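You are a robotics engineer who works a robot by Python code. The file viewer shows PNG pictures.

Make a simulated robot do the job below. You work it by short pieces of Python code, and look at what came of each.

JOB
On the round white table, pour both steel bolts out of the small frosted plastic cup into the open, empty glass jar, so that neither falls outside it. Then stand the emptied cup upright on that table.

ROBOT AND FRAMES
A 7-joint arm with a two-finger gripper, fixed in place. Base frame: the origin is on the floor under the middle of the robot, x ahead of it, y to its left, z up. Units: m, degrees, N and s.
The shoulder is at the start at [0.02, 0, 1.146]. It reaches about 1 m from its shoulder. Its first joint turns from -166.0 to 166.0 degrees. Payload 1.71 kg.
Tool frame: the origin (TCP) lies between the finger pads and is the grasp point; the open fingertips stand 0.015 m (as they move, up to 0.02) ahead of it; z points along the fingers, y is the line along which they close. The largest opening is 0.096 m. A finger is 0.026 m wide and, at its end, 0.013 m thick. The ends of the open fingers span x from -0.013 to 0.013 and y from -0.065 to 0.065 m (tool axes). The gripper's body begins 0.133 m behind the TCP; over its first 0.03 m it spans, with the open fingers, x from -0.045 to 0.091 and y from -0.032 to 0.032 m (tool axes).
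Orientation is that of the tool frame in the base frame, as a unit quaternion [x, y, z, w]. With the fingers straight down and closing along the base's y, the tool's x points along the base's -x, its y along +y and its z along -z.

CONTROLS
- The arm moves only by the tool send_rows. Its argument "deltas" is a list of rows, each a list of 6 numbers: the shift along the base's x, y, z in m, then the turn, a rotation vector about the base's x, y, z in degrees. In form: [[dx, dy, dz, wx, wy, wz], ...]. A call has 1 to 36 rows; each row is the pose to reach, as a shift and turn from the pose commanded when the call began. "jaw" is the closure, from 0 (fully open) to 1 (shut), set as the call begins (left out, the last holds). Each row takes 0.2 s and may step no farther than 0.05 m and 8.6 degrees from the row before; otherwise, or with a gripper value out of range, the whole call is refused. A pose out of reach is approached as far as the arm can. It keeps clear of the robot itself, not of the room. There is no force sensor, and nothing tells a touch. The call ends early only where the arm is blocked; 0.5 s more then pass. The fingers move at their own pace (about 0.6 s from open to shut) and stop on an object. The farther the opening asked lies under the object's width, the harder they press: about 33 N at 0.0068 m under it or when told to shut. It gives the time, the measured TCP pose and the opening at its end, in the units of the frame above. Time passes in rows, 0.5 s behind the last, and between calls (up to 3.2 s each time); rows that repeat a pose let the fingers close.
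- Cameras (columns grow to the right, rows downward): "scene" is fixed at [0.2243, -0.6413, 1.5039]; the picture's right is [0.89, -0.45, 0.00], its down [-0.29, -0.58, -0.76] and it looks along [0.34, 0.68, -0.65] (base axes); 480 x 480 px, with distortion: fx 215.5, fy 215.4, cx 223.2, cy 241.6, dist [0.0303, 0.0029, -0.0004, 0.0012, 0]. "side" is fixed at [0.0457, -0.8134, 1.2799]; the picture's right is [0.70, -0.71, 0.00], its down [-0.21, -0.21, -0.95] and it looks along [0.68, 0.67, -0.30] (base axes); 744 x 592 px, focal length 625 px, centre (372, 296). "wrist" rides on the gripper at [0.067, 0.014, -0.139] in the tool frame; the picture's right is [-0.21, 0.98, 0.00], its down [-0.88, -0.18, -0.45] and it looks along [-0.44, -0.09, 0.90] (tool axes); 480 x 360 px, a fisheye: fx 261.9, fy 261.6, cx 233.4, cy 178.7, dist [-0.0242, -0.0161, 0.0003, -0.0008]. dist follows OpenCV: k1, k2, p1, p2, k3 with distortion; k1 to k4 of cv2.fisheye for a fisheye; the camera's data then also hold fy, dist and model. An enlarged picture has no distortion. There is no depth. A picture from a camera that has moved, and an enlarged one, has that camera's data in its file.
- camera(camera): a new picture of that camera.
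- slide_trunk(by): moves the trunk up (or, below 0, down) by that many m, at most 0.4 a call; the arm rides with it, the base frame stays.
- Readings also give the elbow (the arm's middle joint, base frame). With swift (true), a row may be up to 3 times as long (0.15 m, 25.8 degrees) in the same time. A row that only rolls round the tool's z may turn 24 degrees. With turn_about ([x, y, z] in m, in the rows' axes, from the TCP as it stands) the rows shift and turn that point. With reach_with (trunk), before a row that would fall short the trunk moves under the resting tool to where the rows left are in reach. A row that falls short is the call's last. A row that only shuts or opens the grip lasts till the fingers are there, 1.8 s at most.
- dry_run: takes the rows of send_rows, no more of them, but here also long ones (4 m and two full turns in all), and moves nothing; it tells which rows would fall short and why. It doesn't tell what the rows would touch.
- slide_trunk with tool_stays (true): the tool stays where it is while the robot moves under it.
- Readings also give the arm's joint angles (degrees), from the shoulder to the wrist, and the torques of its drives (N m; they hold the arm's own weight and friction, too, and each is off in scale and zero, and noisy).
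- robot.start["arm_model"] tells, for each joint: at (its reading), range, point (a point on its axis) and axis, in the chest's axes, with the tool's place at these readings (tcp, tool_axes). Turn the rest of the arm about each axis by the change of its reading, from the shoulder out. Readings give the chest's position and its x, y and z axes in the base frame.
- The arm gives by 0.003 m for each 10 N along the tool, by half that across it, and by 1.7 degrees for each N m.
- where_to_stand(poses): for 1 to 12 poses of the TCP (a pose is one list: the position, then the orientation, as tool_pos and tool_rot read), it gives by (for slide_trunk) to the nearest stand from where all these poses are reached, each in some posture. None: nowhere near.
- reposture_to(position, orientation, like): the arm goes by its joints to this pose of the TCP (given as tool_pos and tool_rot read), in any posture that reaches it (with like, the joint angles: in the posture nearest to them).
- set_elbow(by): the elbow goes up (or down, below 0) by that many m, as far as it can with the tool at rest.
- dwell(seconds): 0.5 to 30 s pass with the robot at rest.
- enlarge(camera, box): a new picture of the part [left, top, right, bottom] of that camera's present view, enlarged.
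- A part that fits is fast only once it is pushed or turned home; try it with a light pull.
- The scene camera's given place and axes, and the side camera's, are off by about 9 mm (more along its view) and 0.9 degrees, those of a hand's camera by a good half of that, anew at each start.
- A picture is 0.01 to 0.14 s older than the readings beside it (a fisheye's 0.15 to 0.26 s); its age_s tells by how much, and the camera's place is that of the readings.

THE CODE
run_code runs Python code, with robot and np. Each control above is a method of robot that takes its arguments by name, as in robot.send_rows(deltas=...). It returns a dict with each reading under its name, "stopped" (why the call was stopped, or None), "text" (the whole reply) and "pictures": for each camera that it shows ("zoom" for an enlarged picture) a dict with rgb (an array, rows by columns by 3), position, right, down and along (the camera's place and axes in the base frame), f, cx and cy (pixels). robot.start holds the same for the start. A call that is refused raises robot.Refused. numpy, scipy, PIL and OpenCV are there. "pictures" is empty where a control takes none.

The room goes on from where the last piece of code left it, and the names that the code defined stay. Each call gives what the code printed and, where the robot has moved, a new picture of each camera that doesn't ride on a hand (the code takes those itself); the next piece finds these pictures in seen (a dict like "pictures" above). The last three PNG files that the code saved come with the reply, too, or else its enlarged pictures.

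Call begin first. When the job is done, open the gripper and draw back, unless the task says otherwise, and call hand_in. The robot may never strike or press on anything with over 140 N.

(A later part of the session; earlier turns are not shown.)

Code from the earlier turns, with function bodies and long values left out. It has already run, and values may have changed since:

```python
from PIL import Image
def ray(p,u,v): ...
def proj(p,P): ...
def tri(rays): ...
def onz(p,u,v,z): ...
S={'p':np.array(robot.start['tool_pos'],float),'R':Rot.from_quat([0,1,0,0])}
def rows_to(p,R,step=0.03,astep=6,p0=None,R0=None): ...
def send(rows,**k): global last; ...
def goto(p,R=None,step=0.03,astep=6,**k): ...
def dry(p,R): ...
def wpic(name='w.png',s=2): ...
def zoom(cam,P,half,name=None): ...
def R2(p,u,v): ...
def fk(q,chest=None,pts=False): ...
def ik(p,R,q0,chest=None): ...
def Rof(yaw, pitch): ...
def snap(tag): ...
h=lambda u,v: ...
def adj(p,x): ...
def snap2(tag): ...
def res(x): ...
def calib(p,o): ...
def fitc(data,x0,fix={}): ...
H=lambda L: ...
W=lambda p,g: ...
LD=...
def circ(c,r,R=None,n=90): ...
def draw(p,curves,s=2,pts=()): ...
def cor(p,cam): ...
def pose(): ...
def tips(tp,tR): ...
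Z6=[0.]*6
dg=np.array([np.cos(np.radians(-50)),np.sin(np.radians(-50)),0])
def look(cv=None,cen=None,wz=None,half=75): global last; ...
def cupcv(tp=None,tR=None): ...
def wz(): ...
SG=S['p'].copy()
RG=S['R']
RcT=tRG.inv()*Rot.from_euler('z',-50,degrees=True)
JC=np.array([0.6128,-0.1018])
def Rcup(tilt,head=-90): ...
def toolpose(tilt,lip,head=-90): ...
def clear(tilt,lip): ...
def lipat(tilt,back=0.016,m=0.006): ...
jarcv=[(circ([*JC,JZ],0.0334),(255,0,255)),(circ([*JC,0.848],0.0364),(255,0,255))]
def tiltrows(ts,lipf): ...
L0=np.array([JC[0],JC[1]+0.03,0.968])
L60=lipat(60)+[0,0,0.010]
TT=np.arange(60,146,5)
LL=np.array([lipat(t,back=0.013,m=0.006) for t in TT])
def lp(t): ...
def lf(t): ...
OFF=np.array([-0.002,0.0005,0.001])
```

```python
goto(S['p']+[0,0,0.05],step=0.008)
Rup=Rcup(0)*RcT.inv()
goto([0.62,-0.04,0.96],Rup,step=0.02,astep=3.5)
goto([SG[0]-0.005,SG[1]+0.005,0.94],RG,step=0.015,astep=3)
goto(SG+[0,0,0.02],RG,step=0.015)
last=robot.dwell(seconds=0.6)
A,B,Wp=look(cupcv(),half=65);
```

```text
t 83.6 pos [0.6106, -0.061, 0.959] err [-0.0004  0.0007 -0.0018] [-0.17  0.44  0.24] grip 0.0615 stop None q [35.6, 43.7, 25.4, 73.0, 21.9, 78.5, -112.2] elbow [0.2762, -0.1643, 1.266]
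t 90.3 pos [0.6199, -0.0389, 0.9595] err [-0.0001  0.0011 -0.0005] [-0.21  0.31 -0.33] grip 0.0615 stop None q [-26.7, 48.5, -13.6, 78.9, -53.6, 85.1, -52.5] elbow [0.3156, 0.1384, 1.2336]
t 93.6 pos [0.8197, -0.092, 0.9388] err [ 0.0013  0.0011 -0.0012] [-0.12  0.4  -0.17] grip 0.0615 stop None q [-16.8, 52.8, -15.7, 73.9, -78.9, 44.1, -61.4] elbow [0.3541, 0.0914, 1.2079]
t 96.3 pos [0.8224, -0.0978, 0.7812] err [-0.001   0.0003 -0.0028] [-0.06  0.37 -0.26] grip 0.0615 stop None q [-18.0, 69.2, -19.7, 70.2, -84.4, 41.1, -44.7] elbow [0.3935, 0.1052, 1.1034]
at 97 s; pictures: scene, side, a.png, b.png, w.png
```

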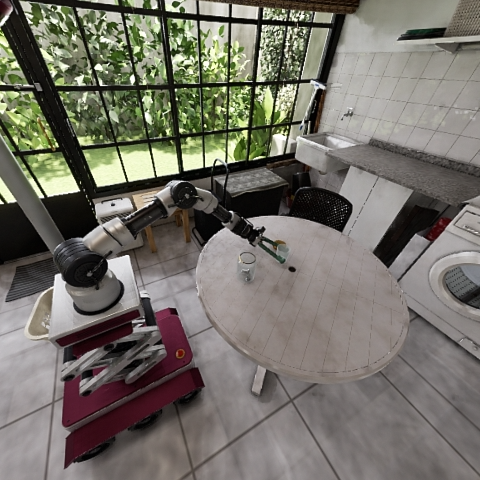

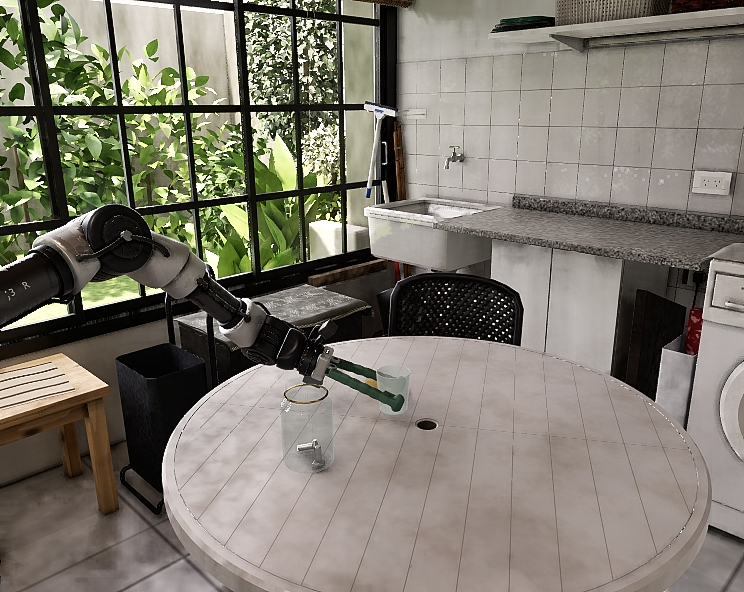

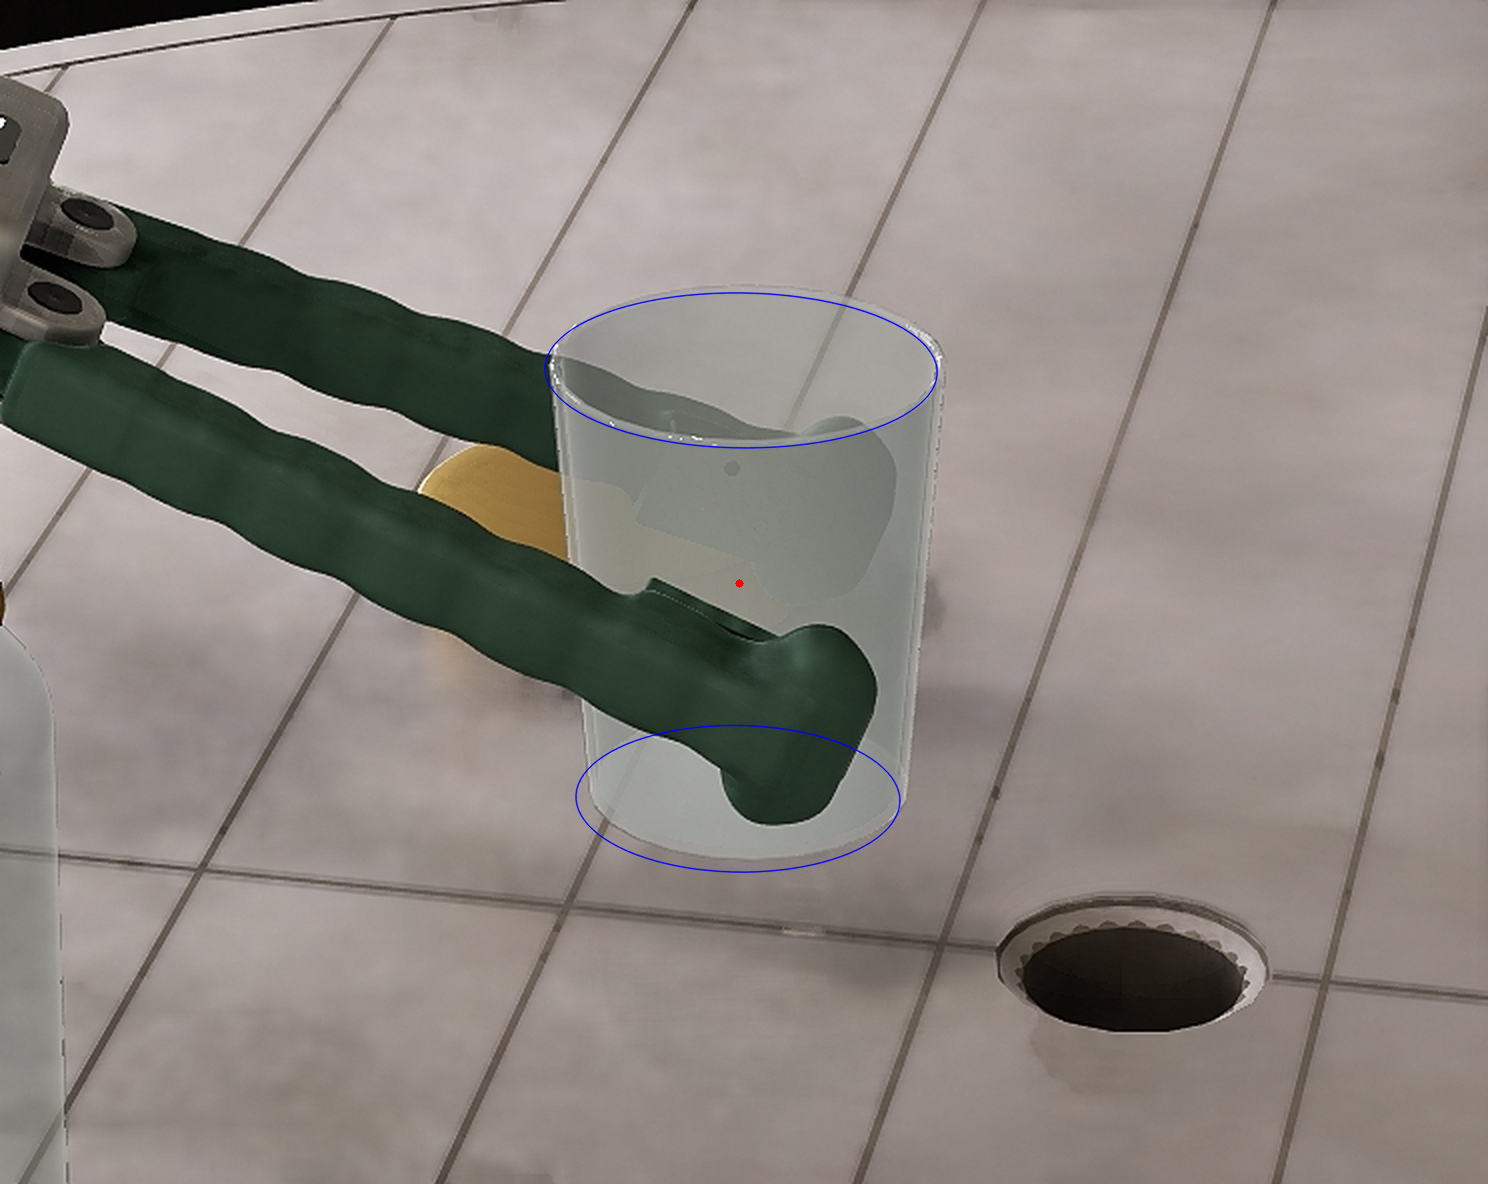

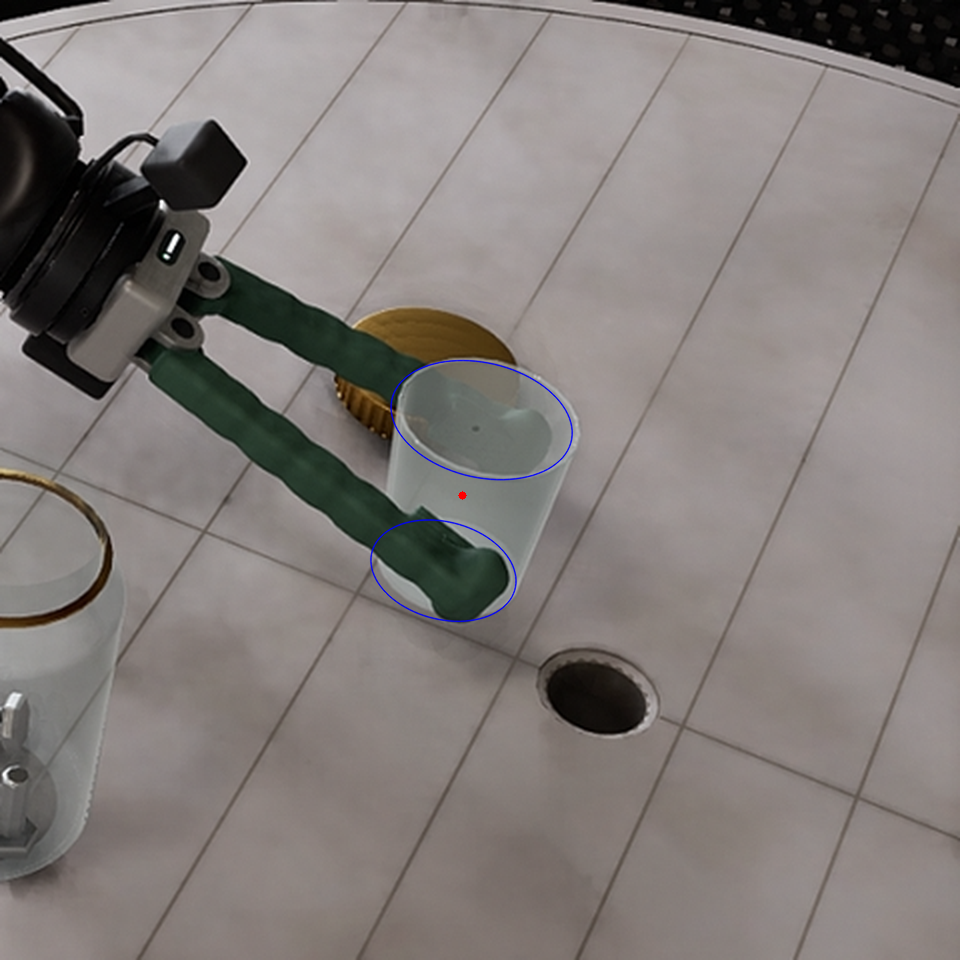

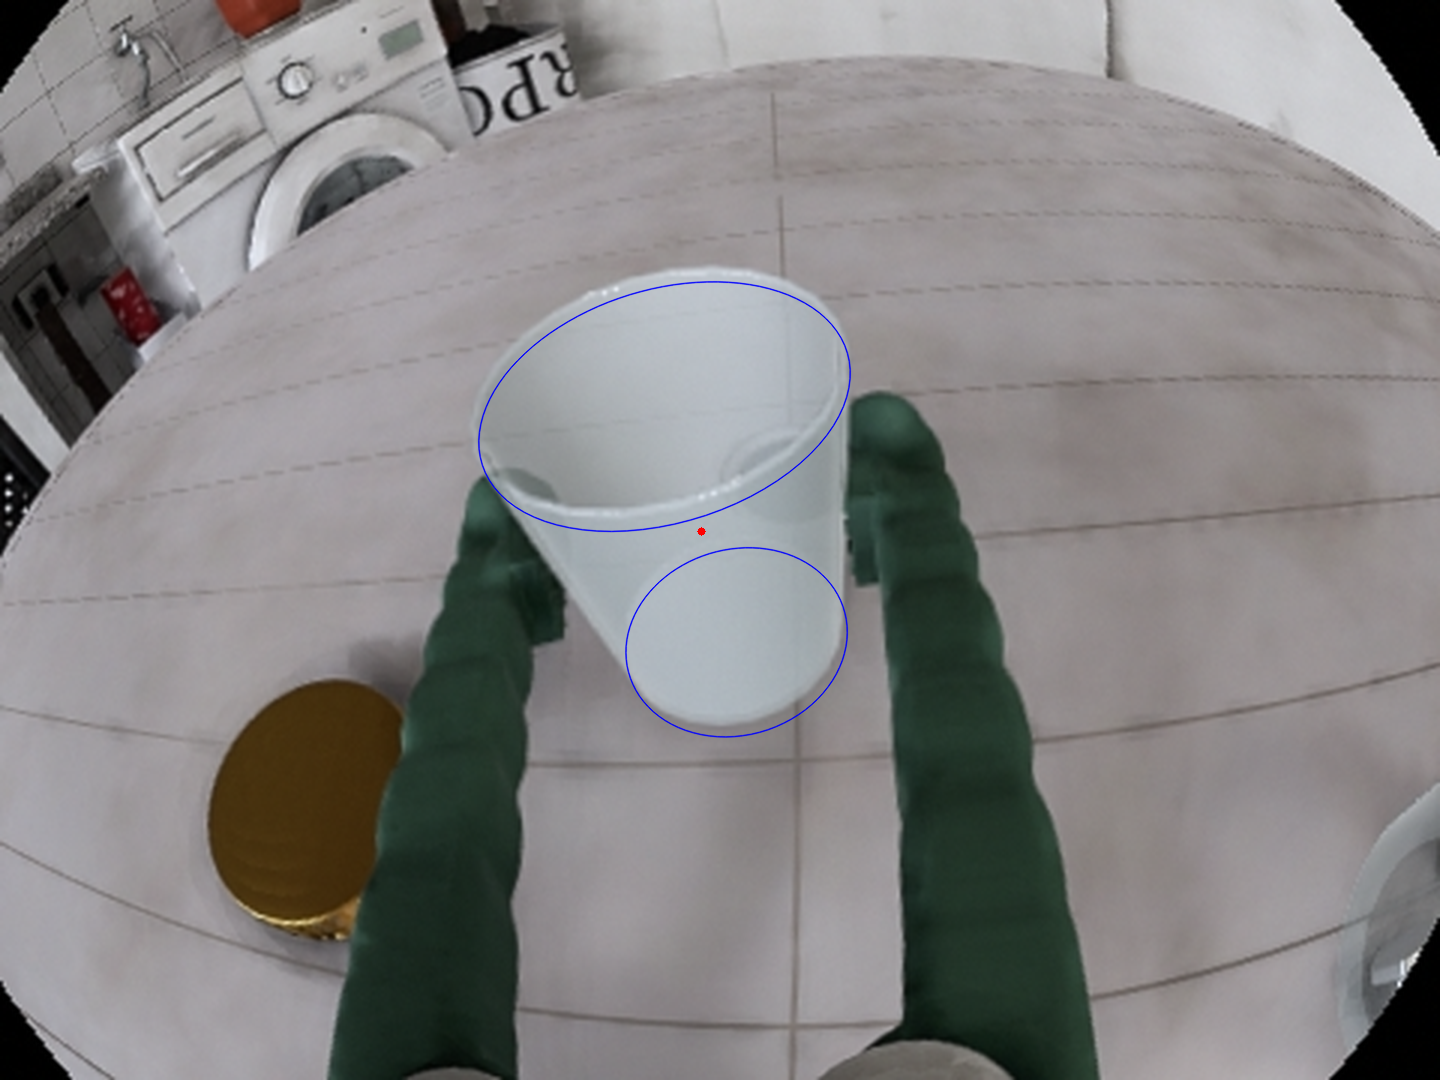

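```python
print(last['joint torques'])
goto(SG+[0,0,0.005],RG,step=0.004);print(last['joint torques'])
goto(SG+[0,0,0.0],RG,step=0.0015);print(last['joint torques'])
send([Z6]*5,jaw=0.0)
A,B,Wp=look([],half=65);
```

```text
[1.6, -31.21, -4.29, -7.51, -0.5, 0.98, -0.03]
t 98.1 pos [0.8243, -0.0973, 0.7662] err [ 0.0009  0.0008 -0.0028] [-0.06  0.37 -0.26] grip 0.0615 stop None q [-17.9, 70.9, -19.8, 69.1, -84.4, 41.2, -44.0] elbow [0.3969, 0.109, 1.0915]
[2.03, -31.51, -3.82, -7.42, -0.55, 1.01, 0.0]
t 99.0 pos [0.824, -0.0992, 0.764] err [ 0.0006 -0.0011  0.    ] [ 0.03  0.43 -0.37] grip 0.0615 stop None q [-17.9, 71.3, -19.9, 68.9, -84.5, 41.1, -43.6] elbow [0.3968, 0.1092, 1.0917]
[0.86, -28.79, -3.57, -7.54, -0.5, 0.52, -0.05]
t 100.4 pos [0.8231, -0.098, 0.7622] err [-0.0003  0.0001 -0.0018] [ 0.07  0.34 -0.5 ] grip 0.0958 stop None q [-17.8, 71.5, -19.7, 68.5, -84.2, 41.3, -43.9] elbow [0.3981, 0.1087, 1.0901]
at 100 s; pictures: scene, side, a.png, b.png, w.png
```

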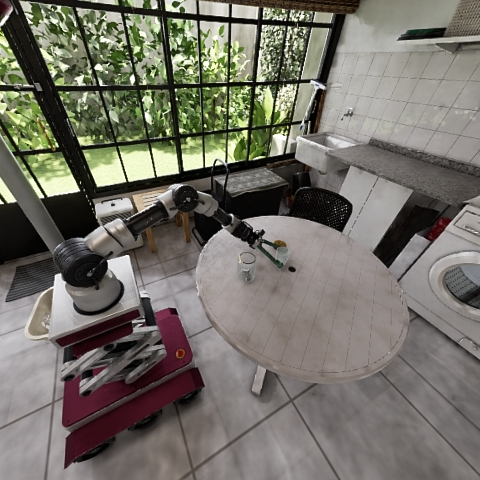

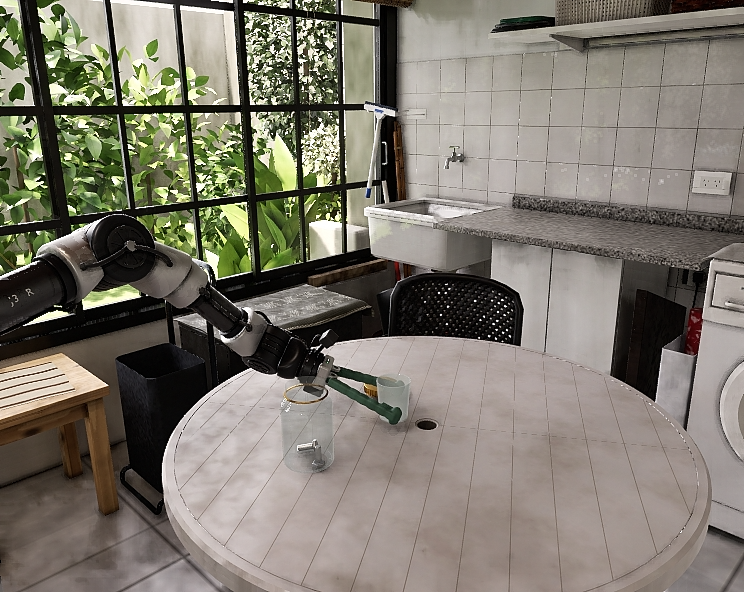

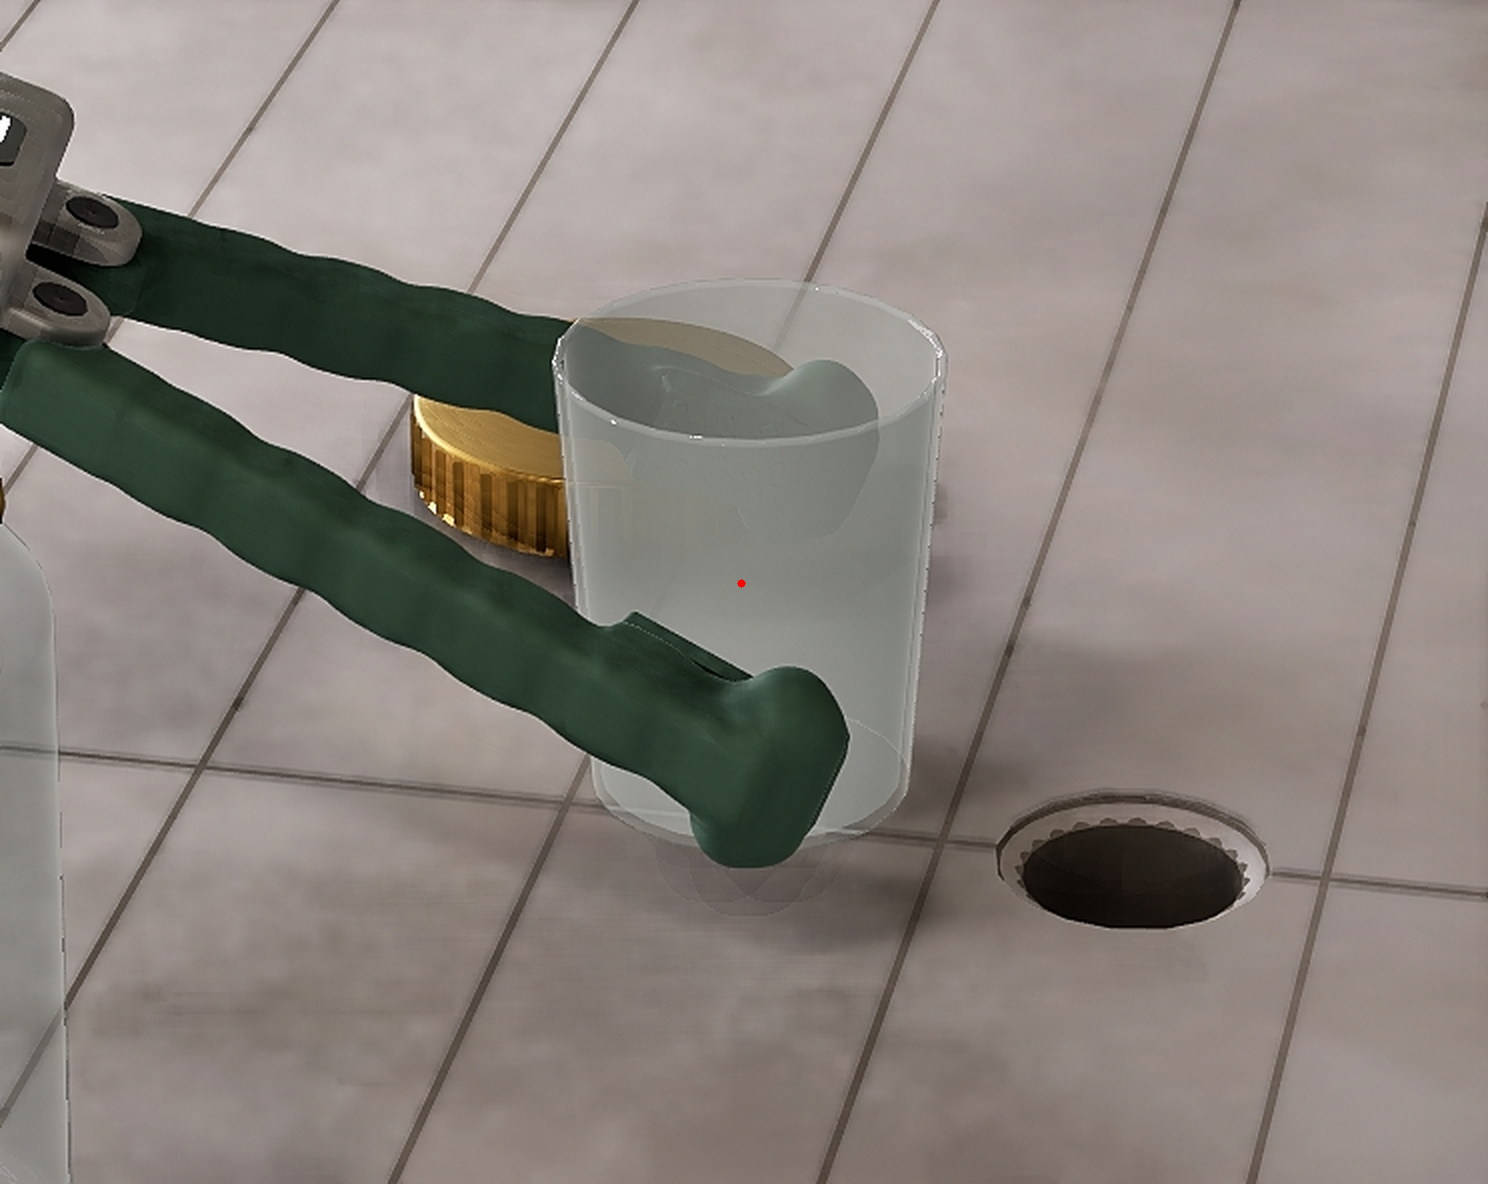

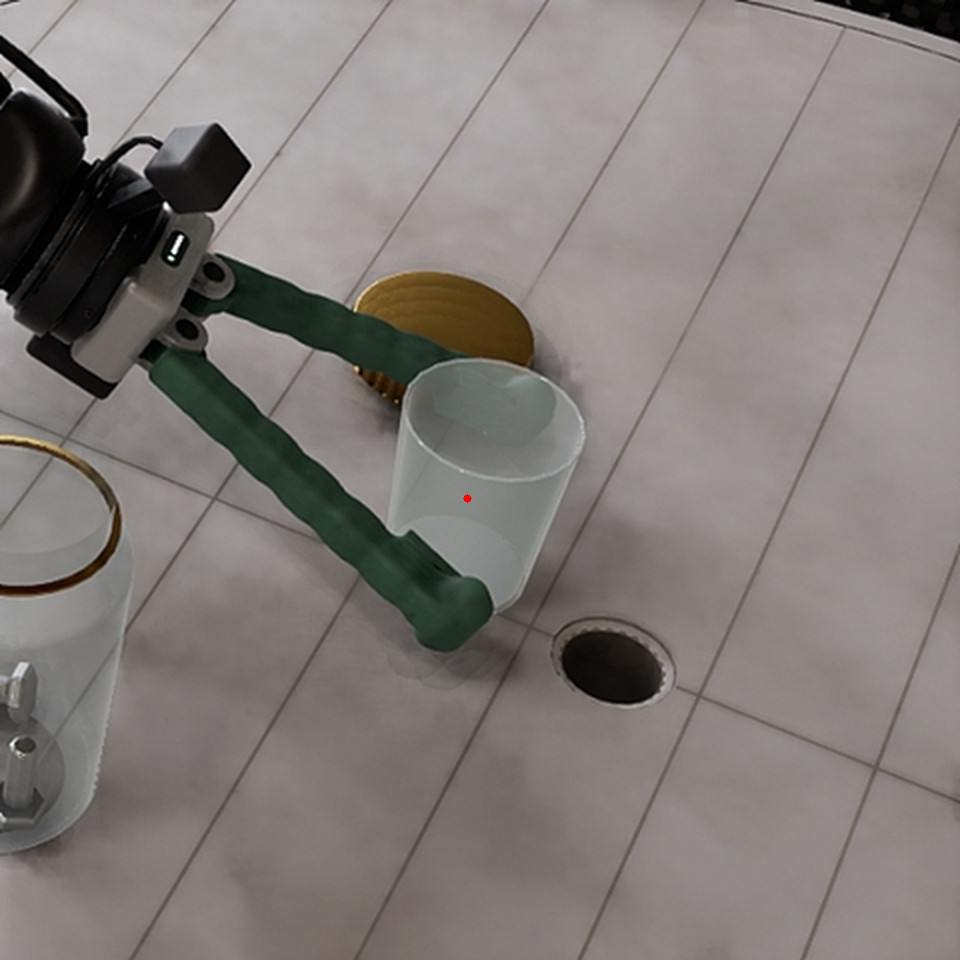

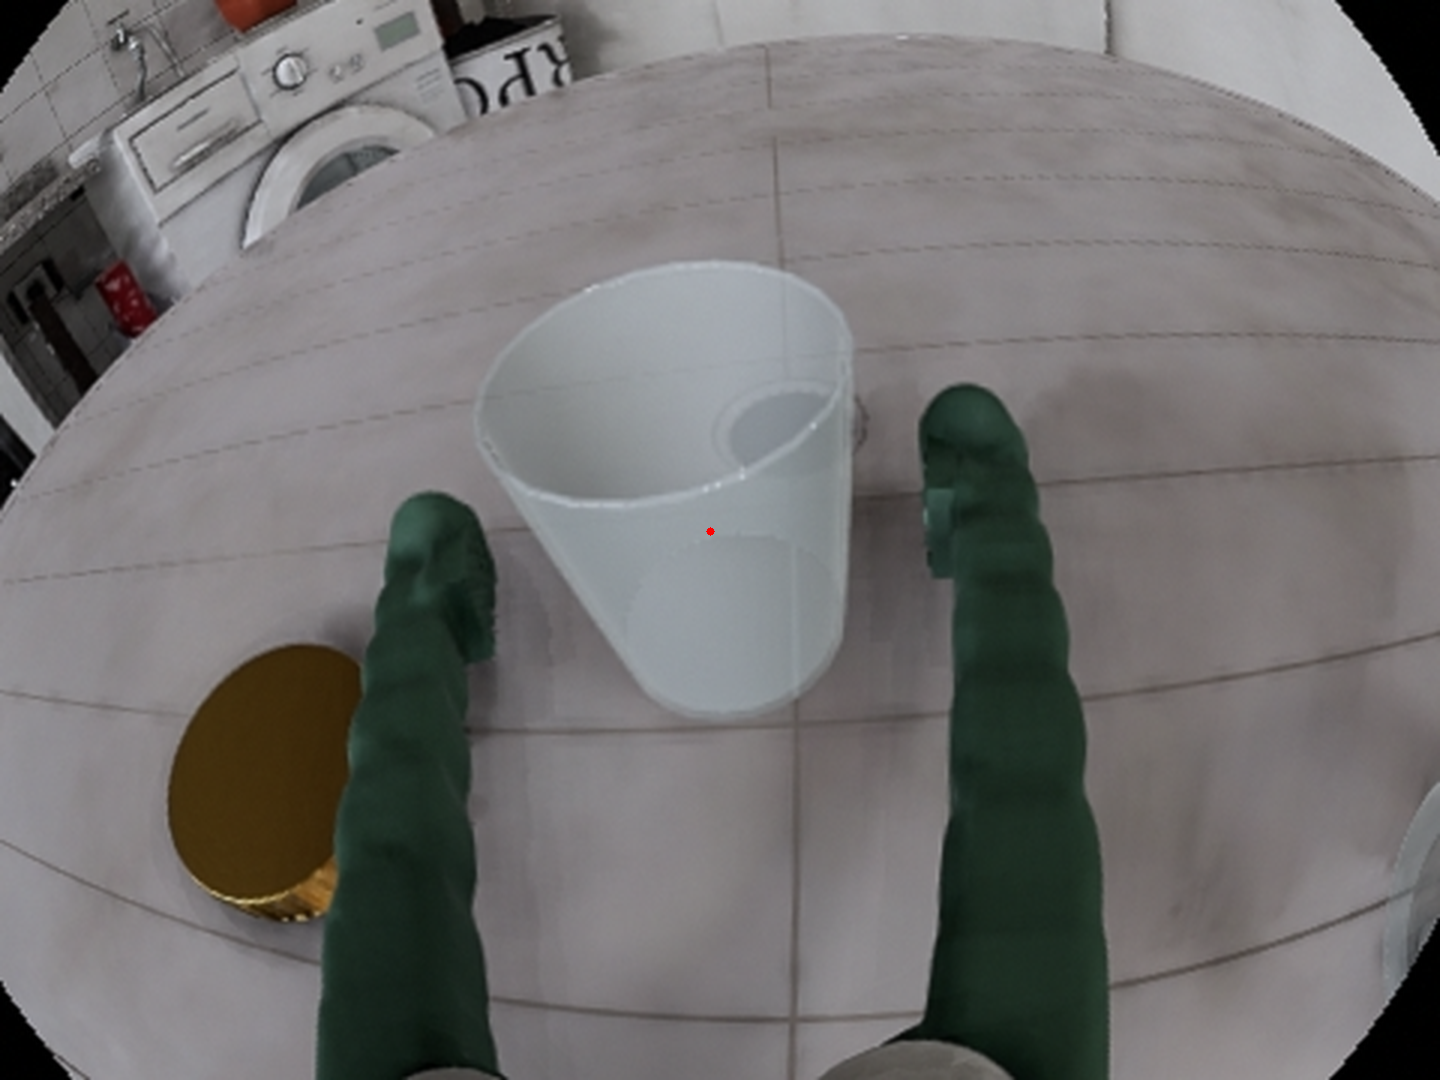

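```python
goto(S['p']-dg*0.07+[0,0,0.035],step=0.012)
goto([0.75,-0.01,0.94],step=0.02)
goto([0.66,0.0,1.06],Rof(-60,60),step=0.025,astep=5)
last=robot.dwell(seconds=1.5)
cv=[(circ([*JC,0.848],0.0364),(255,0,255)),(circ(LD[:3],LD[3]),(255,0,255))]
a=cor(robot.enlarge(camera='side',box=[260,350,460,490])['pictures']['zoom'],'side');Image.fromarray(draw(a,cv,2)).save('a.png')
b=cor(robot.enlarge(camera='scene',box=[225,225,310,295])['pictures']['zoom'],'scene');Image.fromarray(draw(b,cv,2)).save('b.png')
wpic();
```

```text
t 102.3 pos [0.7794, -0.0457, 0.7971] err [ 0.001  -0.0012 -0.0019] [ 0.08  0.3  -0.29] grip 0.0958 stop None q [-25.1, 63.8, -20.2, 80.9, -84.7, 44.1, -39.3] elbow [0.368, 0.1468, 1.1406]
t 104.3 pos [0.7501, -0.0104, 0.9373] err [ 0.0001 -0.0004 -0.0027] [-0.06  0.37 -0.26] grip 0.0958 stop None q [-28.0, 47.0, -17.3, 87.6, -79.4, 49.6, -52.2] elbow [0.3044, 0.1385, 1.2452]
t 106.4 pos [0.6614, 0.0023, 1.0593] err [ 0.0014  0.0023 -0.0007] [ 0.04  0.36 -0.22] grip 0.0958 stop None q [-8.7, 29.3, 4.6, 73.4, -33.0, 70.1, -97.7] elbow [0.2485, 0.0408, 1.3305]
at 108 s; pictures: scene, side, a.png, b.png, w.png
```

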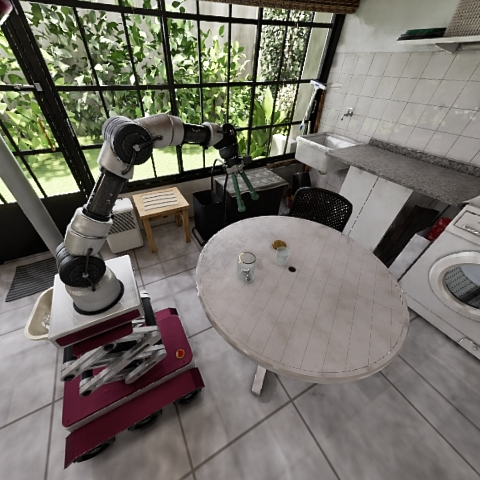

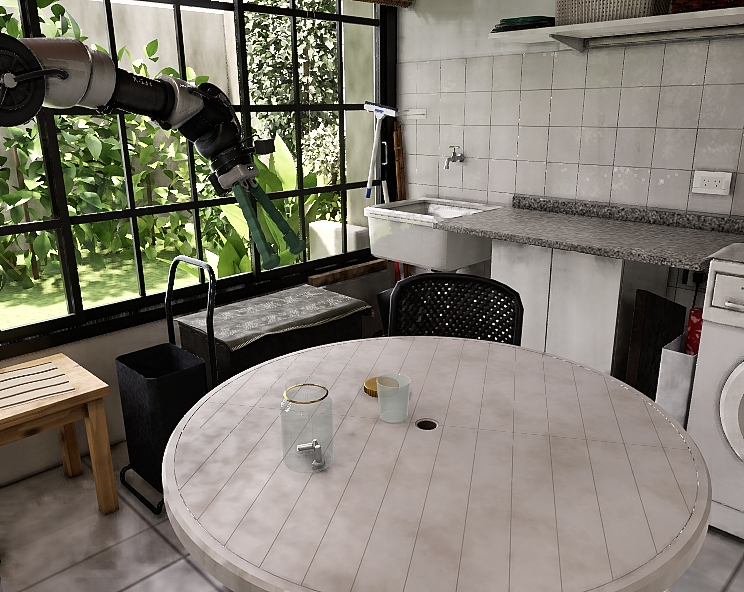

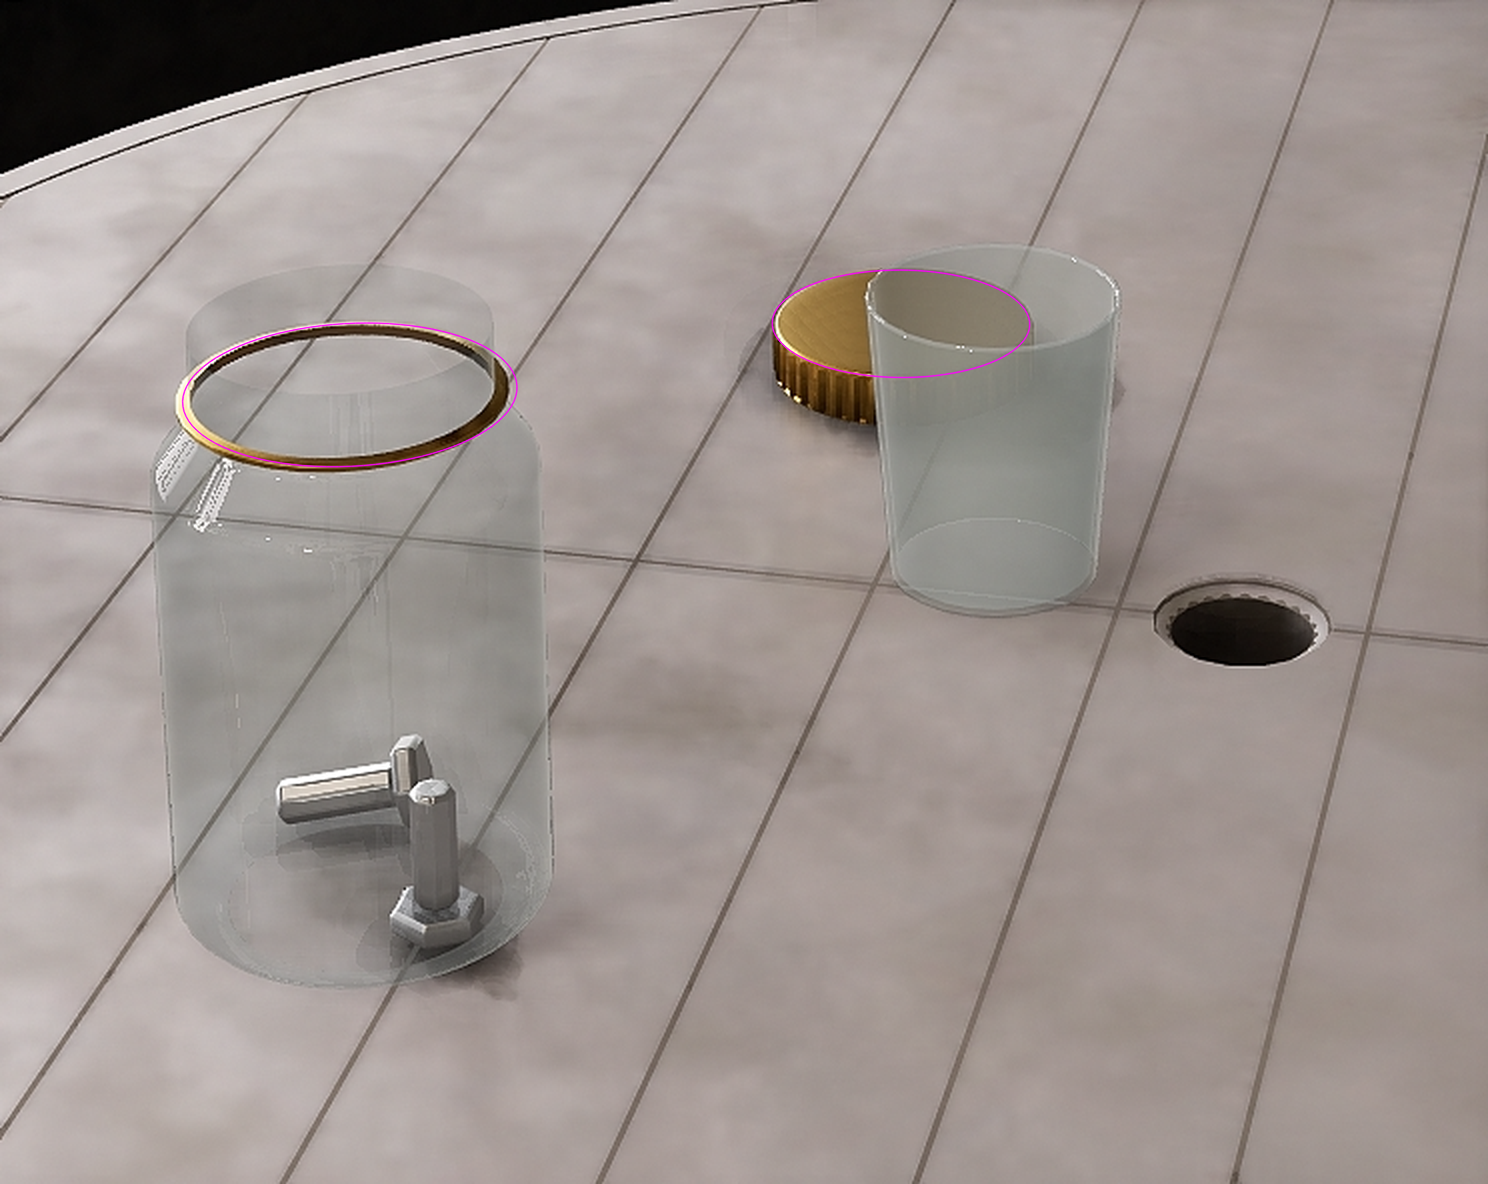

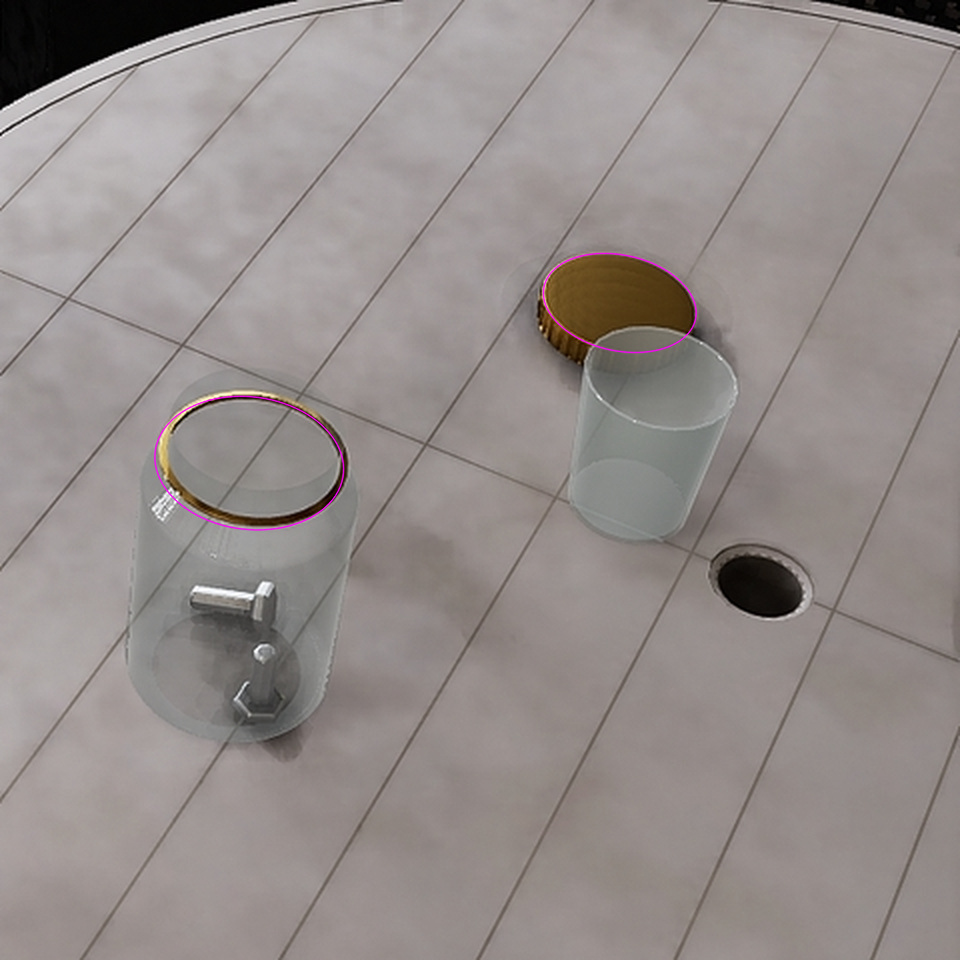

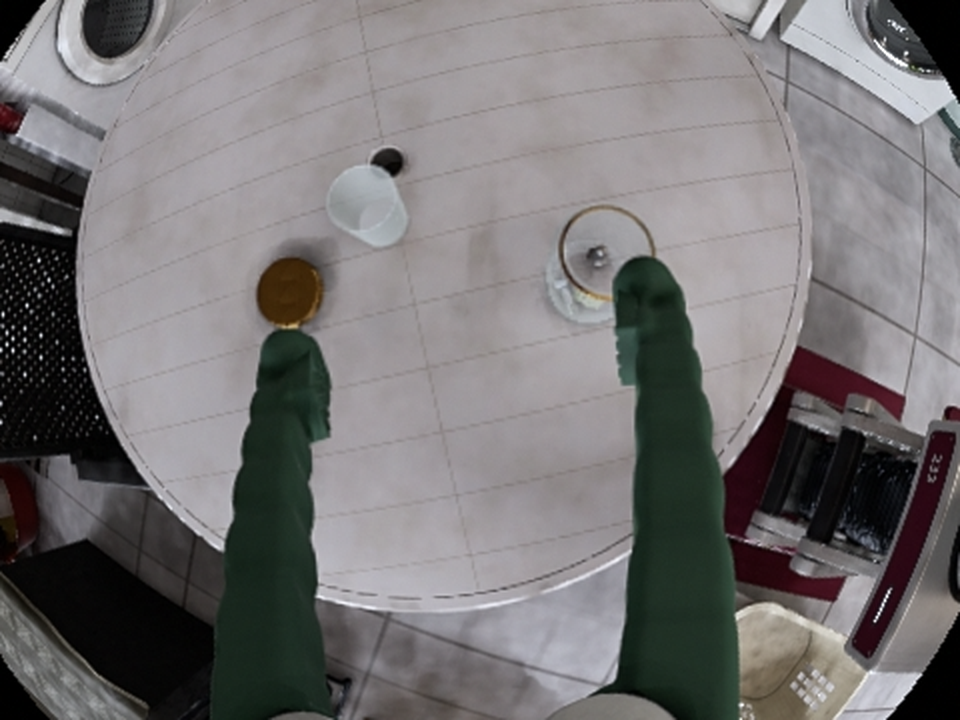

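```python
for n,pa,pb in [('tip',(282,802),(192,598)),('head',(410,778),(265,602)),('standing top',(431,792),(264,653))]:
    P,e=tri([ray(a,*h(*pa)),ray(b,*h(*pb))]);print(n,P,'radius from jar axis',np.linalg.norm(P[:2]-JC).round(4),np.round(e,4))
z=zoom('wrist',[0.613,-0.102,0.76],45,'w.png')
```

```text
tip [ 0.6172 -0.0661  0.7309] radius from jar axis 0.036 [0.0002 0.0002]
head [ 0.6419 -0.0837  0.7341] radius from jar axis 0.0343 [0.0004 0.0004]
standing top [ 0.6139 -0.1248  0.7586] radius from jar axis 0.023 [0.0004 0.0004]
at 108 s; pictures: w.png
```

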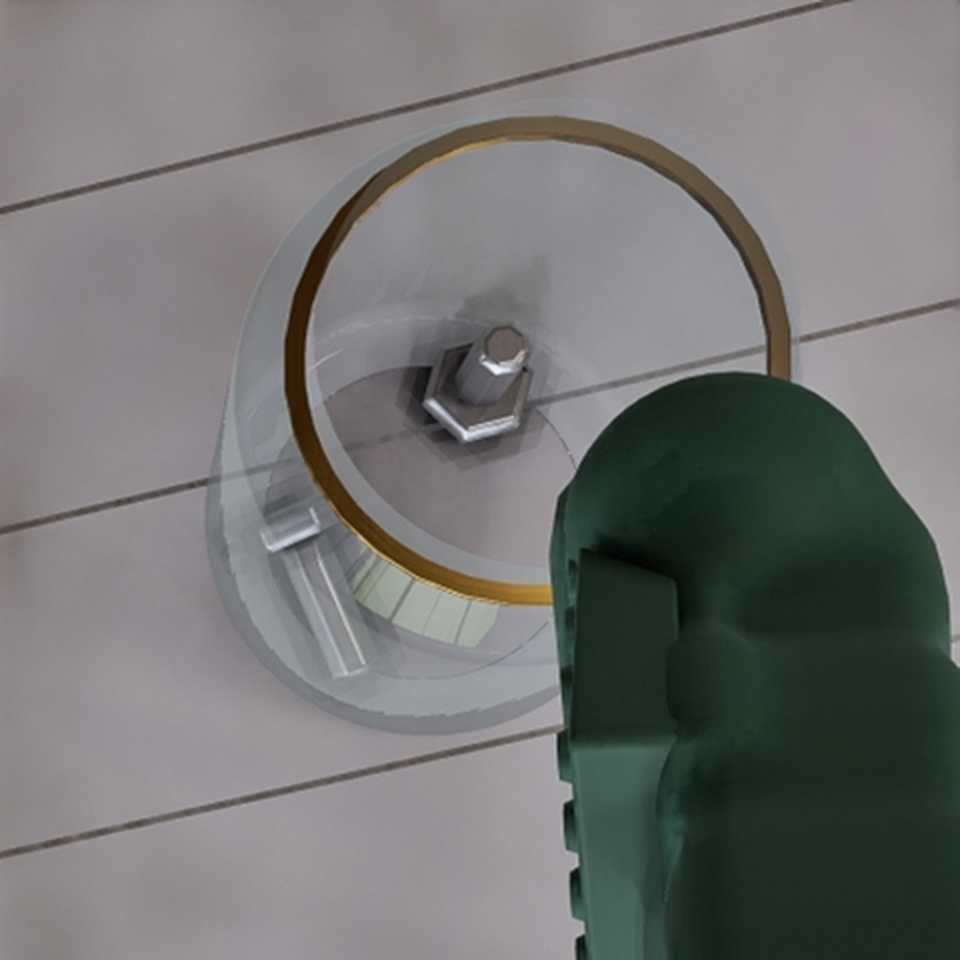

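Request:
hand_in()

```text
Handed in.
```

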